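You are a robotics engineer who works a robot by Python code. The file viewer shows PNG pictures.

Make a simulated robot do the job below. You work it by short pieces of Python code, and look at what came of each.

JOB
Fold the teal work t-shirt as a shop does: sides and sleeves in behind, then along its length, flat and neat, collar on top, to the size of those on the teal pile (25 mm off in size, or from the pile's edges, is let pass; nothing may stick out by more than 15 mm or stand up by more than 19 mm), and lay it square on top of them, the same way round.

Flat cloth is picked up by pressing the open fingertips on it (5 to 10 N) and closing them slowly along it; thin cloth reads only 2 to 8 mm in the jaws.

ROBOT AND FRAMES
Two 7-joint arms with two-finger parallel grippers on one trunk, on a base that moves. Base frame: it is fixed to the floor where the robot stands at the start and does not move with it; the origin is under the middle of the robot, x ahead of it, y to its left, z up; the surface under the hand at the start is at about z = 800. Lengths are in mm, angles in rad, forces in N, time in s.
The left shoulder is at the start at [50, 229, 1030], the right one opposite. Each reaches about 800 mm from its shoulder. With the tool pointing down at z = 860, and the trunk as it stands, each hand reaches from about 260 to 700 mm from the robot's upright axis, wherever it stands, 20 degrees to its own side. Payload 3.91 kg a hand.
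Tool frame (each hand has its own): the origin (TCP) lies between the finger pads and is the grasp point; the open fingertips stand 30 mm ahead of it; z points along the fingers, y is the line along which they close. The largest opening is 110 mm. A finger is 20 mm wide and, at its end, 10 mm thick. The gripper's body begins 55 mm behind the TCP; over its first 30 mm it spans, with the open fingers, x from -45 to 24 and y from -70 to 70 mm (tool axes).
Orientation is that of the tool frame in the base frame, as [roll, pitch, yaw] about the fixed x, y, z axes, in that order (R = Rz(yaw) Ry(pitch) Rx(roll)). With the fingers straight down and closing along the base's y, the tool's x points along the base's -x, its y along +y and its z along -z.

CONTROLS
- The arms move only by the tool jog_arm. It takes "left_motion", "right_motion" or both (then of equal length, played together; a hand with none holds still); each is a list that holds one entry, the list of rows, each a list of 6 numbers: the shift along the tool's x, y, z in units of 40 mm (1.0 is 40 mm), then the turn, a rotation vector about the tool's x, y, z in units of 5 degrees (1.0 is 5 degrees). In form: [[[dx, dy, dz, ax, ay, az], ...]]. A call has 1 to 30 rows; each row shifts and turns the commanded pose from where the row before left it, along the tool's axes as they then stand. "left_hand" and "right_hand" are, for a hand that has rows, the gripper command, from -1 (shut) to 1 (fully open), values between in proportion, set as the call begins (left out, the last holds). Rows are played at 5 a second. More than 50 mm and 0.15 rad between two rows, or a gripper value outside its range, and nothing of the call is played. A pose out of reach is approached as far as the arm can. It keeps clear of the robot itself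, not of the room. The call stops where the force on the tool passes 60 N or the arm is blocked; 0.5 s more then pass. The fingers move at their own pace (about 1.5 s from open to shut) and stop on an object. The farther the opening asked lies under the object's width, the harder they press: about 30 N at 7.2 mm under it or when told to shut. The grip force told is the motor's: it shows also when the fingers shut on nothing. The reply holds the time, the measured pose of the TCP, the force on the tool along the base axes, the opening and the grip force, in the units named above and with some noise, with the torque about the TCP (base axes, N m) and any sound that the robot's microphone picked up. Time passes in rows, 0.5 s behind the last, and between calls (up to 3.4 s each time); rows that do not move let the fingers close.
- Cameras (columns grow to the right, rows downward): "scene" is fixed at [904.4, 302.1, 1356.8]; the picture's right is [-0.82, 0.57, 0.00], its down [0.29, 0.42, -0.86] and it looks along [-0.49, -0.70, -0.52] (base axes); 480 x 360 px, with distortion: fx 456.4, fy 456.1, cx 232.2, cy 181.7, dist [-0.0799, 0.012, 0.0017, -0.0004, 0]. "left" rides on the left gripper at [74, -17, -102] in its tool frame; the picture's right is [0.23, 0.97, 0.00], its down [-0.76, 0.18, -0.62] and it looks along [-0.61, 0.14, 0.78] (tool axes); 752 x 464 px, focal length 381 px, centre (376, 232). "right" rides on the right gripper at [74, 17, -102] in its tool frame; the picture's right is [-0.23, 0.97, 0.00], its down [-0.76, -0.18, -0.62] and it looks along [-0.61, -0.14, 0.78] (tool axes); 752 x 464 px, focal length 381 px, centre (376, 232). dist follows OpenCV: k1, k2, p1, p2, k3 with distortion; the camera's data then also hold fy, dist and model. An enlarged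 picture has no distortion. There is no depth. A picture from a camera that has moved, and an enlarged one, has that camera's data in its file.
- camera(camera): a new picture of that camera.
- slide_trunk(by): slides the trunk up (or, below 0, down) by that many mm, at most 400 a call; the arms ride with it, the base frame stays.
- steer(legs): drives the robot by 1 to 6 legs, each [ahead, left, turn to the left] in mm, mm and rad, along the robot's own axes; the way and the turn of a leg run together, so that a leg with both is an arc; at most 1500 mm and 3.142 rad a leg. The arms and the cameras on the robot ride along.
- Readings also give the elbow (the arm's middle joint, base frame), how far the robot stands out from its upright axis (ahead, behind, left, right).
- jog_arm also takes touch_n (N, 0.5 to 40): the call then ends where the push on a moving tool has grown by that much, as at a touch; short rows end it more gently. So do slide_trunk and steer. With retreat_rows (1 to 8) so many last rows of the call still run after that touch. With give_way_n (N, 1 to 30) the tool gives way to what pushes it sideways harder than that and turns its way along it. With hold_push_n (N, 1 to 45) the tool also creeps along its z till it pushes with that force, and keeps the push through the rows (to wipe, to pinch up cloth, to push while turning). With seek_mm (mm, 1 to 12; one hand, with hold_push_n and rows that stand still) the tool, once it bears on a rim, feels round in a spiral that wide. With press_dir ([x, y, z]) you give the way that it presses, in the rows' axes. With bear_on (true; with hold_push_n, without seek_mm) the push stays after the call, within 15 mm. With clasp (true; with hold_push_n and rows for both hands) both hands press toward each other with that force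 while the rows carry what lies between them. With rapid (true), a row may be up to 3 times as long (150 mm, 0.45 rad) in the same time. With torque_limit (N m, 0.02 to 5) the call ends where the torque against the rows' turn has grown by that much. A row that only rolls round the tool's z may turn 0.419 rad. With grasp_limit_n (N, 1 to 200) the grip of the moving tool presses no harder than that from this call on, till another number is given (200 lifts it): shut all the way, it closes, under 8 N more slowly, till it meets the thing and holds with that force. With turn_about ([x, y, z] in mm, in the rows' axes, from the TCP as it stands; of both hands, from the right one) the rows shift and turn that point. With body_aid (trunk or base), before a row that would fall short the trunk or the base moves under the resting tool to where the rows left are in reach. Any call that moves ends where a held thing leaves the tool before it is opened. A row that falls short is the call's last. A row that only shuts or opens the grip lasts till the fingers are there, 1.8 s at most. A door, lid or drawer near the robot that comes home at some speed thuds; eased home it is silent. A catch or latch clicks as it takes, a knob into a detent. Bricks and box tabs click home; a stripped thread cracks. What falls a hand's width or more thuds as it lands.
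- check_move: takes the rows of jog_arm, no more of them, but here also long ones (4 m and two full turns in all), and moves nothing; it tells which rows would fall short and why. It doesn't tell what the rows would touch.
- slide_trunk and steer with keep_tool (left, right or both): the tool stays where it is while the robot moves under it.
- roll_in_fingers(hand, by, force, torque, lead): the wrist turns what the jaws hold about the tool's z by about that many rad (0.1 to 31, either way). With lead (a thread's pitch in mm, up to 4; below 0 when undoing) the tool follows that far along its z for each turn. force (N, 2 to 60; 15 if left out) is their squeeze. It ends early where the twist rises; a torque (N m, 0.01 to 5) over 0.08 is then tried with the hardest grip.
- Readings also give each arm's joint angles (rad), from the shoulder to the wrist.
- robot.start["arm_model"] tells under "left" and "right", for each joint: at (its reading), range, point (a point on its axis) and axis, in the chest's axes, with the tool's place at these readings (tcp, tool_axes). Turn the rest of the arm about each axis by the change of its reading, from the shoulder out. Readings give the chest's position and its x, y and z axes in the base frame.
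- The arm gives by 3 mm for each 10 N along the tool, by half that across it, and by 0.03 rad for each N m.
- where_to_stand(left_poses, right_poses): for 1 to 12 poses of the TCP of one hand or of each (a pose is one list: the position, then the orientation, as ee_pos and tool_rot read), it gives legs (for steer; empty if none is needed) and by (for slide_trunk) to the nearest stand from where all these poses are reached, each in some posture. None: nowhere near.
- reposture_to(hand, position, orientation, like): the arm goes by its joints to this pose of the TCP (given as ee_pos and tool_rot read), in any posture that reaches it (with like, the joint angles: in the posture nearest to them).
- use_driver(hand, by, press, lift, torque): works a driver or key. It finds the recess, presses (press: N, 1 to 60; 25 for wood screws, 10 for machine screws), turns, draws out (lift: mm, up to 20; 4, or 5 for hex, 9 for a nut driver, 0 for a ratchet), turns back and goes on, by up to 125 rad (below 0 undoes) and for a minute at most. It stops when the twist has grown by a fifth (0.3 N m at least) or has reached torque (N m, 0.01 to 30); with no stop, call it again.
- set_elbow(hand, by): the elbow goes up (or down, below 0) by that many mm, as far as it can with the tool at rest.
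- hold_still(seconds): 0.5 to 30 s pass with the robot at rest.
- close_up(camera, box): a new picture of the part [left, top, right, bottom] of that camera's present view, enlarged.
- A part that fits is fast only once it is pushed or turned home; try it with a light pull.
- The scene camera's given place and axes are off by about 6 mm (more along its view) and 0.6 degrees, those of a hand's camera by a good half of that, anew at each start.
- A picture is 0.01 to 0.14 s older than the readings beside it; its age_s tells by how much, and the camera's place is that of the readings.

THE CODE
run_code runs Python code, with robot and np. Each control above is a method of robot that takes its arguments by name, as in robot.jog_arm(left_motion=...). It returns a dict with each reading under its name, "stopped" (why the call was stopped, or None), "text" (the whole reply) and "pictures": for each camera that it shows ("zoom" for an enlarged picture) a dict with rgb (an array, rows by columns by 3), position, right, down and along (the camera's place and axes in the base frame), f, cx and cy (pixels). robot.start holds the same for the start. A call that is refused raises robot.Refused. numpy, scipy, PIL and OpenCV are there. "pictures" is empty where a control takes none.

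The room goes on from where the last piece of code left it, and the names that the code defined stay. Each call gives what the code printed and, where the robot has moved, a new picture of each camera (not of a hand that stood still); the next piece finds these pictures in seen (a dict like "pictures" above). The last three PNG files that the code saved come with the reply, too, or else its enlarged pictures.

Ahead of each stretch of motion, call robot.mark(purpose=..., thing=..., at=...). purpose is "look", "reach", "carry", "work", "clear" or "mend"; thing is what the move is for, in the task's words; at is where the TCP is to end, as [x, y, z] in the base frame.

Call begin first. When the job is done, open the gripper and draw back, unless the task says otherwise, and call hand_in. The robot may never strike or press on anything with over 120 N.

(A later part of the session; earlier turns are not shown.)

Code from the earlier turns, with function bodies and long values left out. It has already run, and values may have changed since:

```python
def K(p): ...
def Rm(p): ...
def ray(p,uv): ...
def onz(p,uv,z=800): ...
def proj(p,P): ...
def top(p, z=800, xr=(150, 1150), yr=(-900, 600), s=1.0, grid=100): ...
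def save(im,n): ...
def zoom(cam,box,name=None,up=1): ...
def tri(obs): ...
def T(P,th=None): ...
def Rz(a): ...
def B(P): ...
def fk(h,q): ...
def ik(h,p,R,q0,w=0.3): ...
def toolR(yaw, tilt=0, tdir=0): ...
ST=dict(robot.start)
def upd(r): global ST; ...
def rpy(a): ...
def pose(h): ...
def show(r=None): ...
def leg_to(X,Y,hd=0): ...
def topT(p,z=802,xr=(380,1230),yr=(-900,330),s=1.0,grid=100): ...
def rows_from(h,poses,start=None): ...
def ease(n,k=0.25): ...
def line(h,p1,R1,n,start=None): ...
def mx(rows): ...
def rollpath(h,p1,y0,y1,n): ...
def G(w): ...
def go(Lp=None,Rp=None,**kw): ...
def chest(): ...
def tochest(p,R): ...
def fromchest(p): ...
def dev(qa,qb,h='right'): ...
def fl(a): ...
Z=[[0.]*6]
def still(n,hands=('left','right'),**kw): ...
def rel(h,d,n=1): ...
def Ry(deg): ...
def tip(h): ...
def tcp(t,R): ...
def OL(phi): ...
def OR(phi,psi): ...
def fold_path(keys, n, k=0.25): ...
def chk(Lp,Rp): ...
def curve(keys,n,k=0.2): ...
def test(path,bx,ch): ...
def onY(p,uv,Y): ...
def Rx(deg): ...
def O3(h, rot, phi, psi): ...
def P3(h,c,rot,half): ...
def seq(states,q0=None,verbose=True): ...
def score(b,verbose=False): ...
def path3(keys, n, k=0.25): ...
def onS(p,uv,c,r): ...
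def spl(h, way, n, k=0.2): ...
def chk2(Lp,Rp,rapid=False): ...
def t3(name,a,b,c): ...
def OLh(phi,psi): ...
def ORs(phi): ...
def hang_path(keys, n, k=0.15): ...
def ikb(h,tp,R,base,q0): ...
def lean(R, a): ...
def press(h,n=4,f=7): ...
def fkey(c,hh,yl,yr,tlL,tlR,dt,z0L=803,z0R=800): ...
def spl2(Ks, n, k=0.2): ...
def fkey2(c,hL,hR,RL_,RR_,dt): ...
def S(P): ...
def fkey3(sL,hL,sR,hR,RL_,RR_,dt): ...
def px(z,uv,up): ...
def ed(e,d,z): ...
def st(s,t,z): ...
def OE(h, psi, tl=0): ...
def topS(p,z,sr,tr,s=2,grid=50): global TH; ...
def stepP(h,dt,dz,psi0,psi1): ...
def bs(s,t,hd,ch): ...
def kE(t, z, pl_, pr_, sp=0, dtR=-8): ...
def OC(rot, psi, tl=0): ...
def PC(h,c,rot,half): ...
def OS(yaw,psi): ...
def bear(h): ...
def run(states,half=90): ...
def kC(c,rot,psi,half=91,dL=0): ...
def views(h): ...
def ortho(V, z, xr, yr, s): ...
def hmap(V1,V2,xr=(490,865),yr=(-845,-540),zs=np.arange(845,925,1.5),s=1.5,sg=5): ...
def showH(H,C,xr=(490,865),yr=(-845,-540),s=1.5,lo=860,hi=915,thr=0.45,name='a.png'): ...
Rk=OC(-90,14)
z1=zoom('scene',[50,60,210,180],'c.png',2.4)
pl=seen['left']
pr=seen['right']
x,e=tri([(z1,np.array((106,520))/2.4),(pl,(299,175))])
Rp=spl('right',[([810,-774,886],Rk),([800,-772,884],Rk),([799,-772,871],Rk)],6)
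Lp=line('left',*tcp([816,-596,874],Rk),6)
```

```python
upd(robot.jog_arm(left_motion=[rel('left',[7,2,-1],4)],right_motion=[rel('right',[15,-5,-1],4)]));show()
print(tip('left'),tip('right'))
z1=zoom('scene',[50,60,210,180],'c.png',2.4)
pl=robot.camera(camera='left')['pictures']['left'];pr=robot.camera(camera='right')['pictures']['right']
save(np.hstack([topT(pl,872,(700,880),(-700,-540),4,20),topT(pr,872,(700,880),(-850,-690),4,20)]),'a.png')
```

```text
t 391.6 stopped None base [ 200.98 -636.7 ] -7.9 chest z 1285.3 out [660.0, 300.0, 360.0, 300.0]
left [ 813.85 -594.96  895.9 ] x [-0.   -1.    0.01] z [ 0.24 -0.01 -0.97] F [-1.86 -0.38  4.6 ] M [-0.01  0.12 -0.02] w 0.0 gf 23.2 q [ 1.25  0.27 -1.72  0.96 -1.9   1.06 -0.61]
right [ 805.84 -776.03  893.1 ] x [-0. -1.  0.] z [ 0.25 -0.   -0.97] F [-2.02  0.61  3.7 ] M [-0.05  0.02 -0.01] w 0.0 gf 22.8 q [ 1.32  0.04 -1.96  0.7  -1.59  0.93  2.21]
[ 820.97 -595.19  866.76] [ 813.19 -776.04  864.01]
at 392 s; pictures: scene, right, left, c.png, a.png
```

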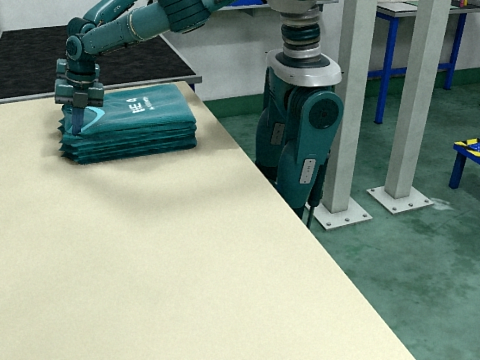

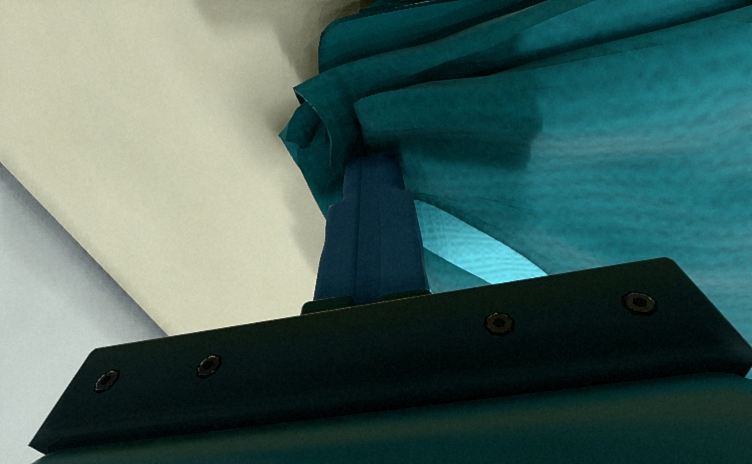

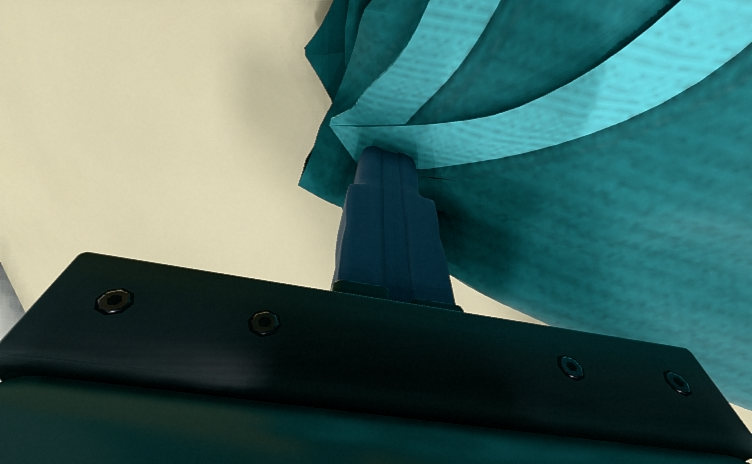

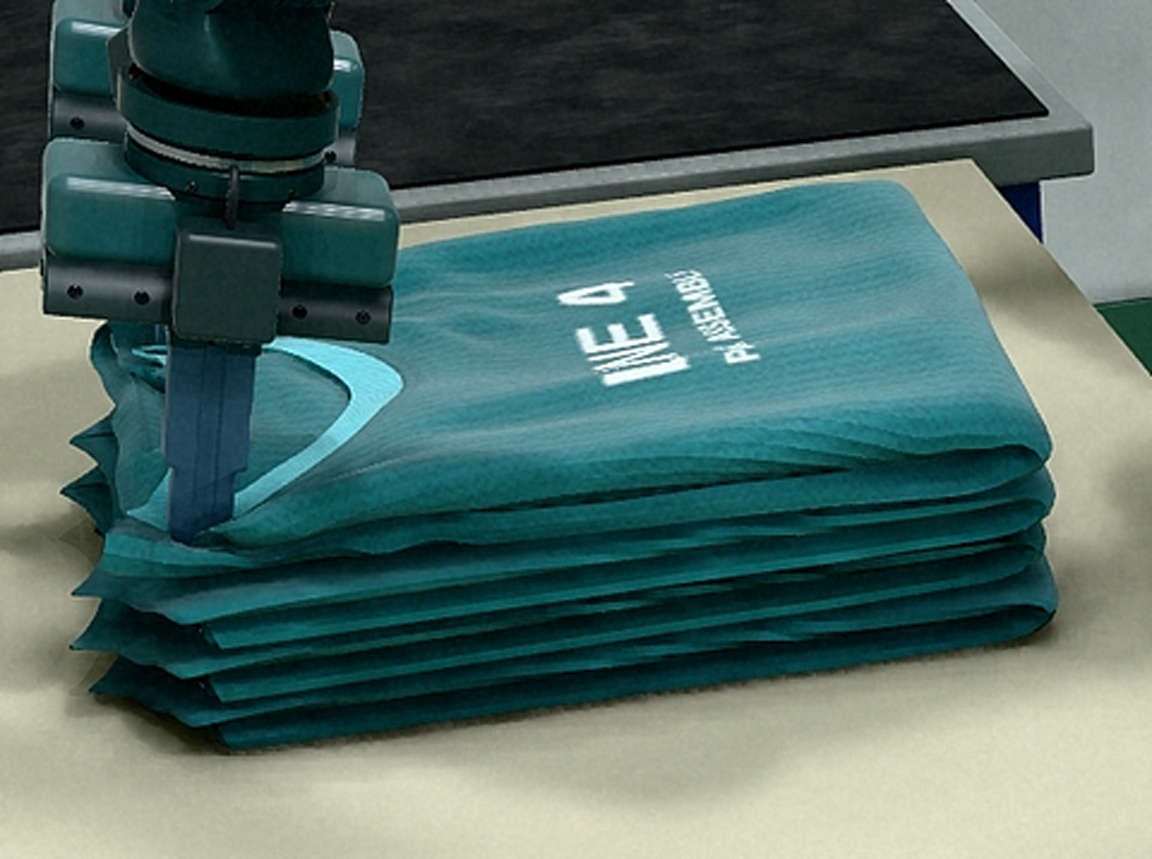

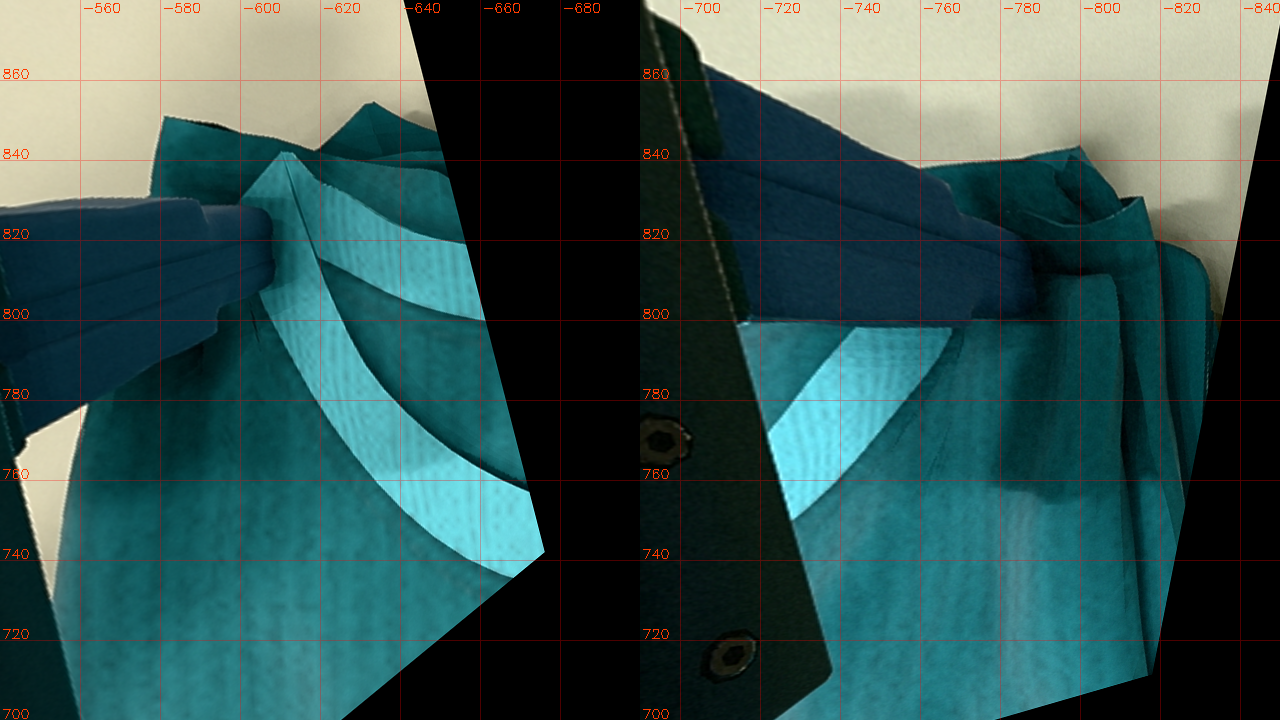

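```python
upd(robot.jog_arm(left_motion=[rel('left',[3,1,-0.2],3)],right_motion=[rel('right',[9,-3,-0.5],3)]));show()
robot.mark(purpose='clear',thing='folded teal t-shirt on the teal pile',at=fl(B([770,-812,1100])))
tl,tr=tip('left'),tip('right')
Lp,Rp=spl2([((tl+[0,0,35],Rk),(tr+[0,0,35],Rk)),((np.array([770,-600,1070.]),OC(-90,0)),(np.array([770,-812,1070.]),OC(-90,0)))],11)
if chk2(Lp,Rp): go(Lp,Rp)
VA=views('right');LA=views('left')
z1=zoom('scene',[50,60,210,180],'c.png',2.4)
save(topT(VA[0],880,(460,900),(-880,-510),2,50),'a.png')
zc=zoom('scene',[52,85,132,145],'b.png',2.4)
```

```text
t 392.5 stopped None base [ 200.98 -636.7 ] -7.9 chest z 1285.3 out [670.0, 300.0, 360.0, 300.0]
left [ 816.71 -594.43  895.9 ] x [ 0.   -1.    0.01] z [ 0.23 -0.01 -0.97] F [-2.59 -0.37  5.5 ] M [-0.02  0.13 -0.02] w 0.0 gf 23.9 q [ 1.25  0.26 -1.72  0.94 -1.9   1.06 -0.62]
right [ 814.85 -780.09  893.2 ] x [-0. -1.  0.] z [ 0.25 -0.   -0.97] F [-1.56  0.42  3.2 ] M [0.02 0.01 0.01] w 0.0 gf 22.7 q [ 1.31  0.   -1.93  0.61 -1.57  0.93  2.14]
[(23.0, 0.031), (23.2, 0.031)] every row is in reach
t 395.2 stopped None base [ 201.08 -636.67] -7.9 chest z 1285.5 out [650.0, 300.0, 390.0, 360.0]
left [ 769.92 -599.28 1098.1 ] x [ 0. -1. -0.] z [ 0.01  0.   -1.  ] F [0.56 0.25 0.4 ] M [0.03 0.05 0.  ] w 0.0 gf 24.0 q [ 1.57  0.38 -1.56  1.23 -1.58  1.58 -0.58]
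right [ 771.63 -812.53 1098.8 ] x [ 0. -1. -0.] z [ 0.  0. -1.] F [-0.73  0.02  0.9 ] M [-0.04 -0.07 -0.01] w 0.0 gf 22.6 q [ 1.69  0.24 -1.8   1.   -1.36  1.46  2.17]
at 395 s; pictures: scene, right, left, c.png, a.png, b.png
```

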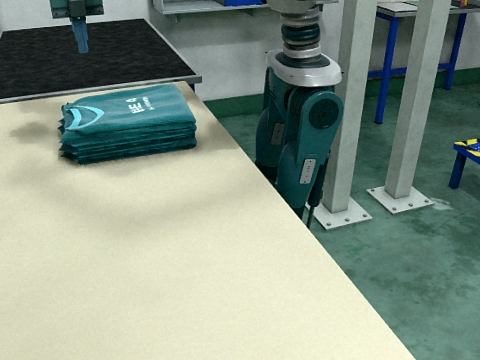

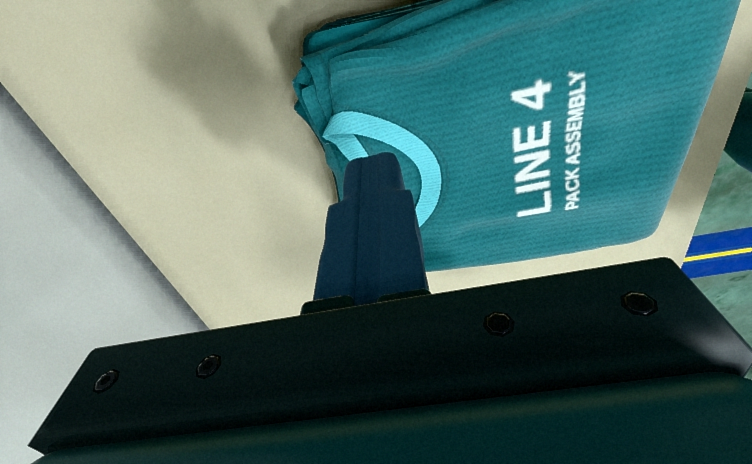

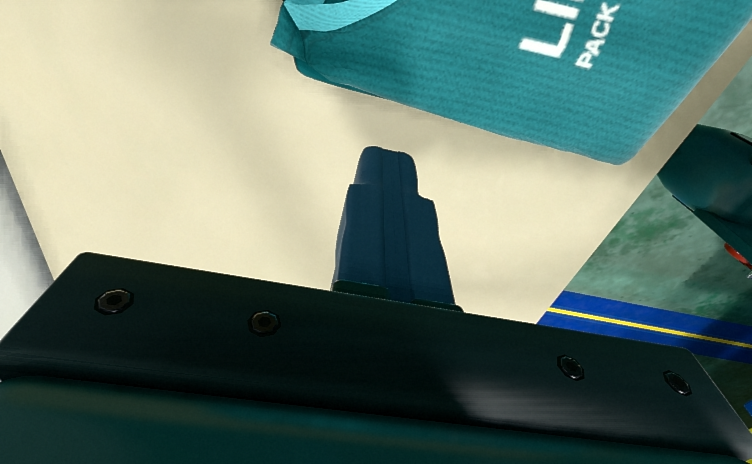

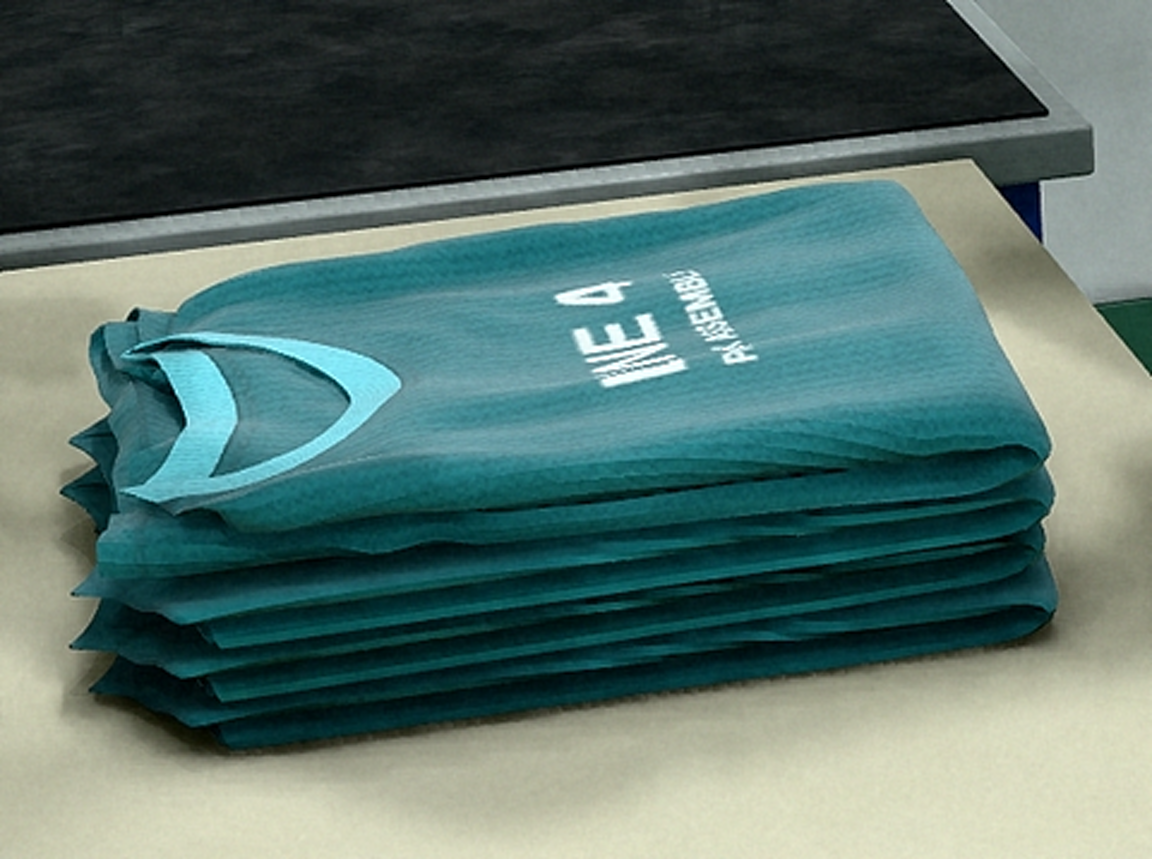

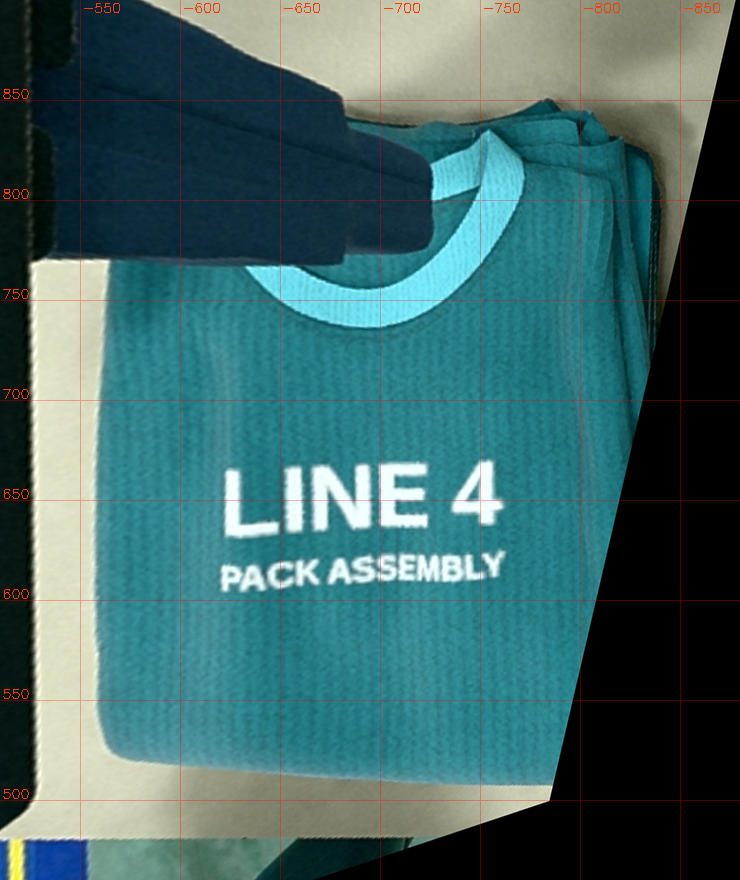

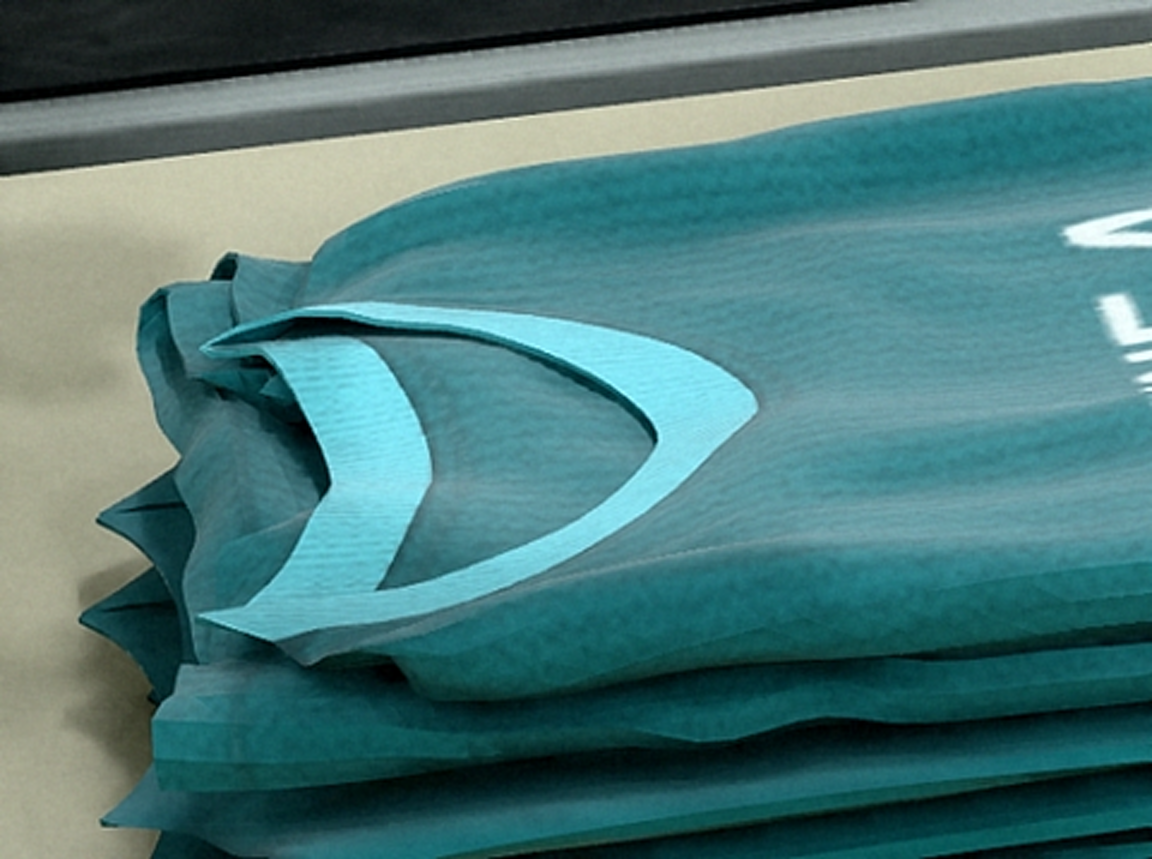

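```python
print(tip('left'),tip('right'))
```

```text
[ 770.18 -599.19 1068.1 ] [ 771.68 -812.5  1068.8 ]
at 395 s; pictures: none, as the robot has not moved
```

```python
Lp,Rp=spl2([((np.array([640,-560,1090.]),OC(-90,0)),(np.array([640,-812,1090.]),OC(-90,0)))],8)
if chk2(Lp,Rp):
    robot.mark(purpose='clear',thing='folded teal t-shirt on the pile',at=[float(v) for v in Rp[-1][0]] if isinstance(Rp[-1],tuple) else None)
    go(Lp,Rp,left_hand=1,right_hand=1)
    VB=views('right');LB=views('left')
    H,C=hmap(VA,VB);showH(H,C)
```

```text
[(19.9, 0.001), (19.3, 0.0)] every row is in reach
t 397.3 stopped None base [ 201.08 -636.67] -7.9 chest z 1283.8 out [530.0, 300.0, 470.0, 440.0]
left [ 640.26 -560.51 1120.2 ] x [ 0. -1.  0.] z [ 0. -0. -1.] F [0.56 0.25 0.6 ] M [ 0.04  0.05 -0.01] w 110.0 gf 0.0 q [ 1.59  0.68 -1.52  1.9  -1.53  1.63 -0.21]
right [ 640.16 -811.64 1120.5 ] x [-0. -1.  0.] z [-0. -0. -1.] F [-0.48 -0.13  1.1 ] M [-0.02 -0.06 -0.01] w 110.0 gf 0.0 q [ 1.83  0.56 -1.83  1.73 -1.36  1.43  2.57]
at 397 s; pictures: scene, right, left, a.png
```

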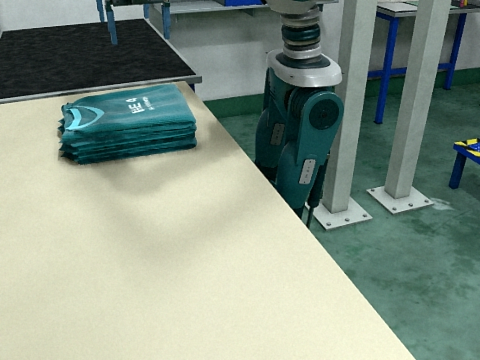

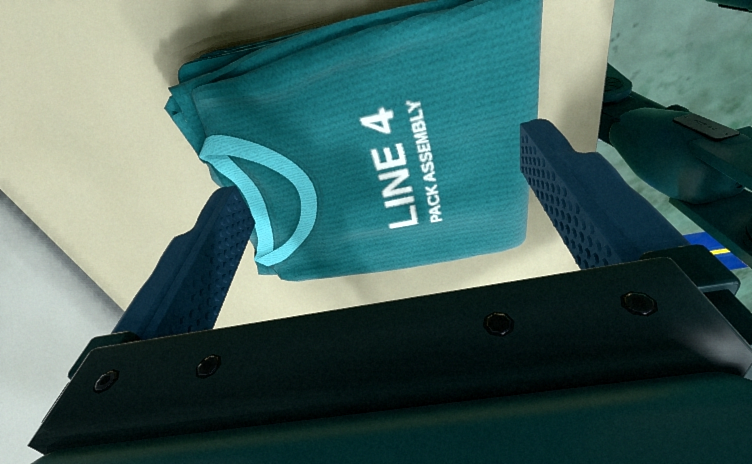

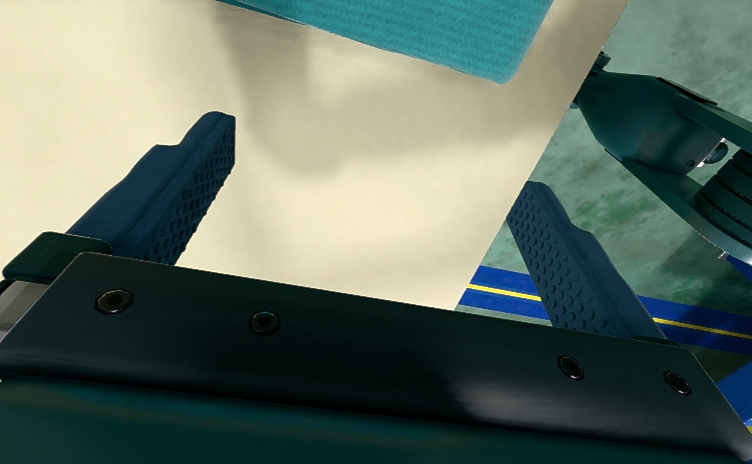

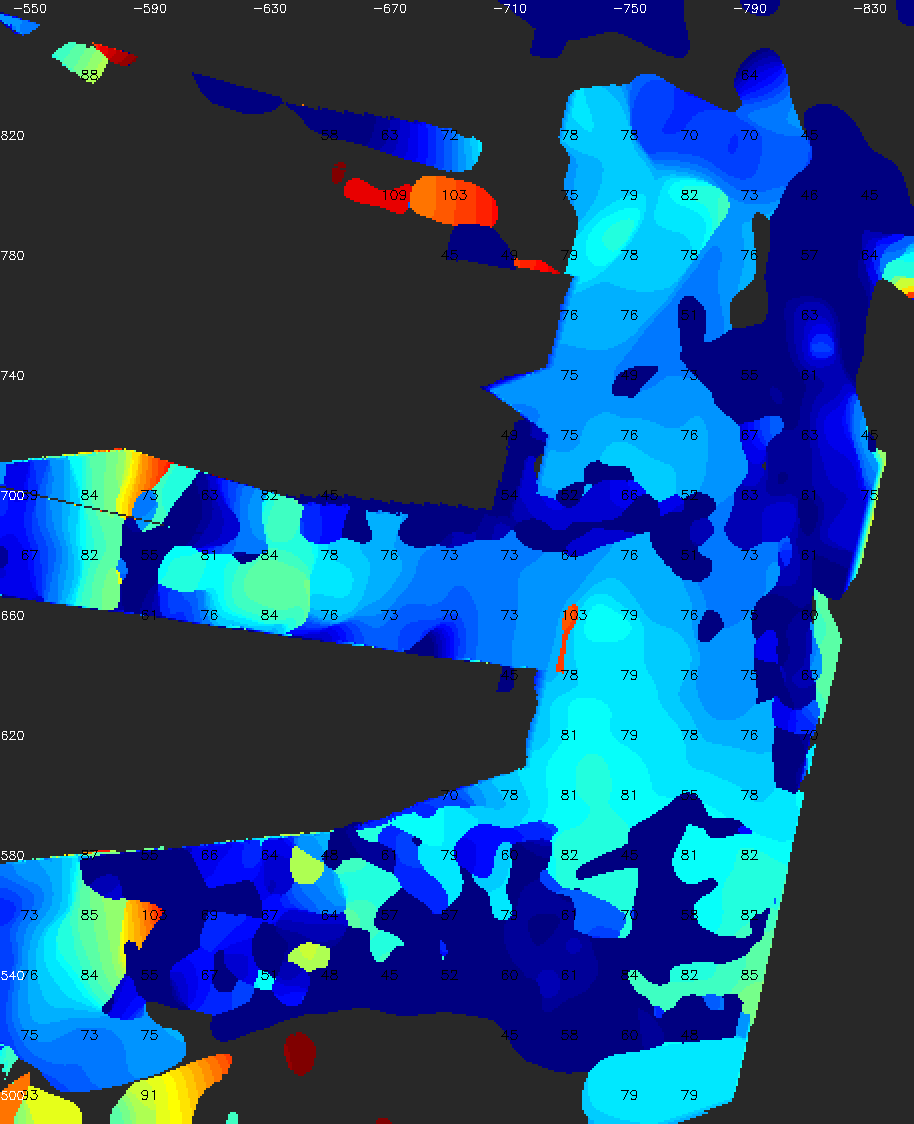

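```python
from PIL import Image
z1=robot.close_up(camera='scene',box=[45,70,205,175])['pictures']['zoom']
z2=robot.close_up(camera='scene',box=[50,90,130,170])['pictures']['zoom']
z3=robot.close_up(camera='right',box=[150,30,370,300])['pictures']['zoom']
for n,z in zip('abc',(z1,z2,z3)): Image.fromarray(z['rgb']).save(n+'.png')
```

```text
at 397 s; pictures: a.png, b.png, c.png
```

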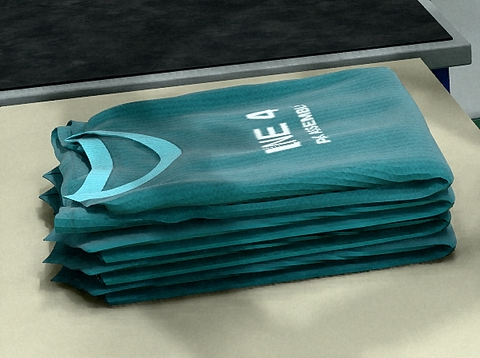

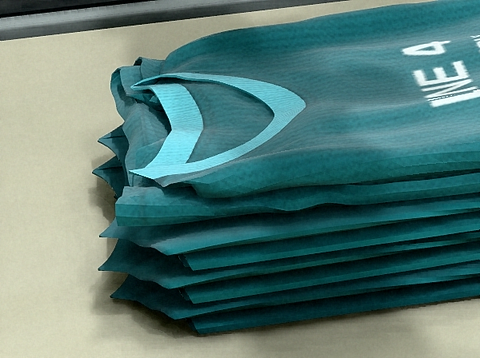

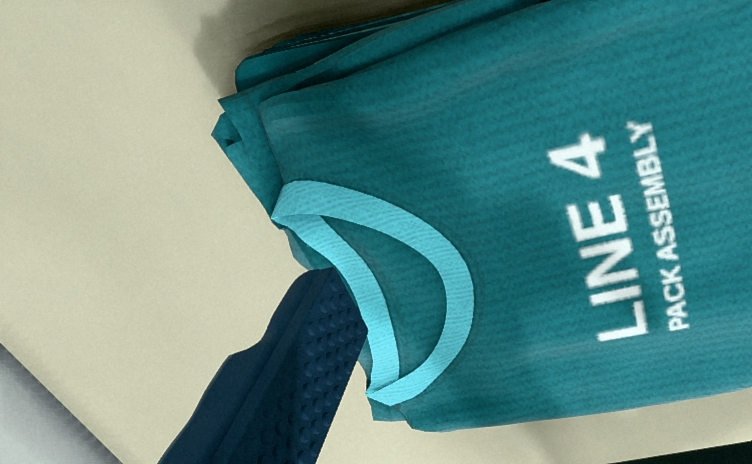

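```python
def ray(z,u,v):
    d=np.array(z['along'])+np.array(z['right'])*(u-z['cx'])/z['f']+np.array(z['down'])*(v-z['cy'])/z['f']
    return np.array(z['position'],float),d/np.linalg.norm(d)
def tr(a,b):
    (p,d),(q,e)=a,b
    s=np.linalg.lstsq(np.c_[d,-e],q-p,rcond=None)[0]
    A=p+s[0]*d;Bq=q+s[1]*e
    return T((A+Bq)/2).round(1),round(float(np.linalg.norm(A-Bq)),1)
for n,a,b in (('left neck tip',(128,178),(367,399)),('right neck tip',(131,84),(271,219)),('front neck',(305,103),(474,297)),('left hem corner',(116,201),(373,420)),('right hem corner',(119,68),(218,98))):
    print(n,tr(ray(z2,*a),ray(z3,*b)))
```

```text
left neck tip (array([ 838.6, -608.8,  880.8]), 0.1)
right neck tip (array([ 831.1, -753.3,  882.8]), 1.5)
front neck (array([ 733.3, -677.3,  885.5]), 3.5)
left hem corner (array([ 845.9, -585.4,  877.6]), 1.4)
right hem corner (array([ 835.2, -818.6,  868.5]), 5.3)
at 397 s; pictures: none, as the robot has not moved
```

Request:
hand_in()

```text
Handed in.
```

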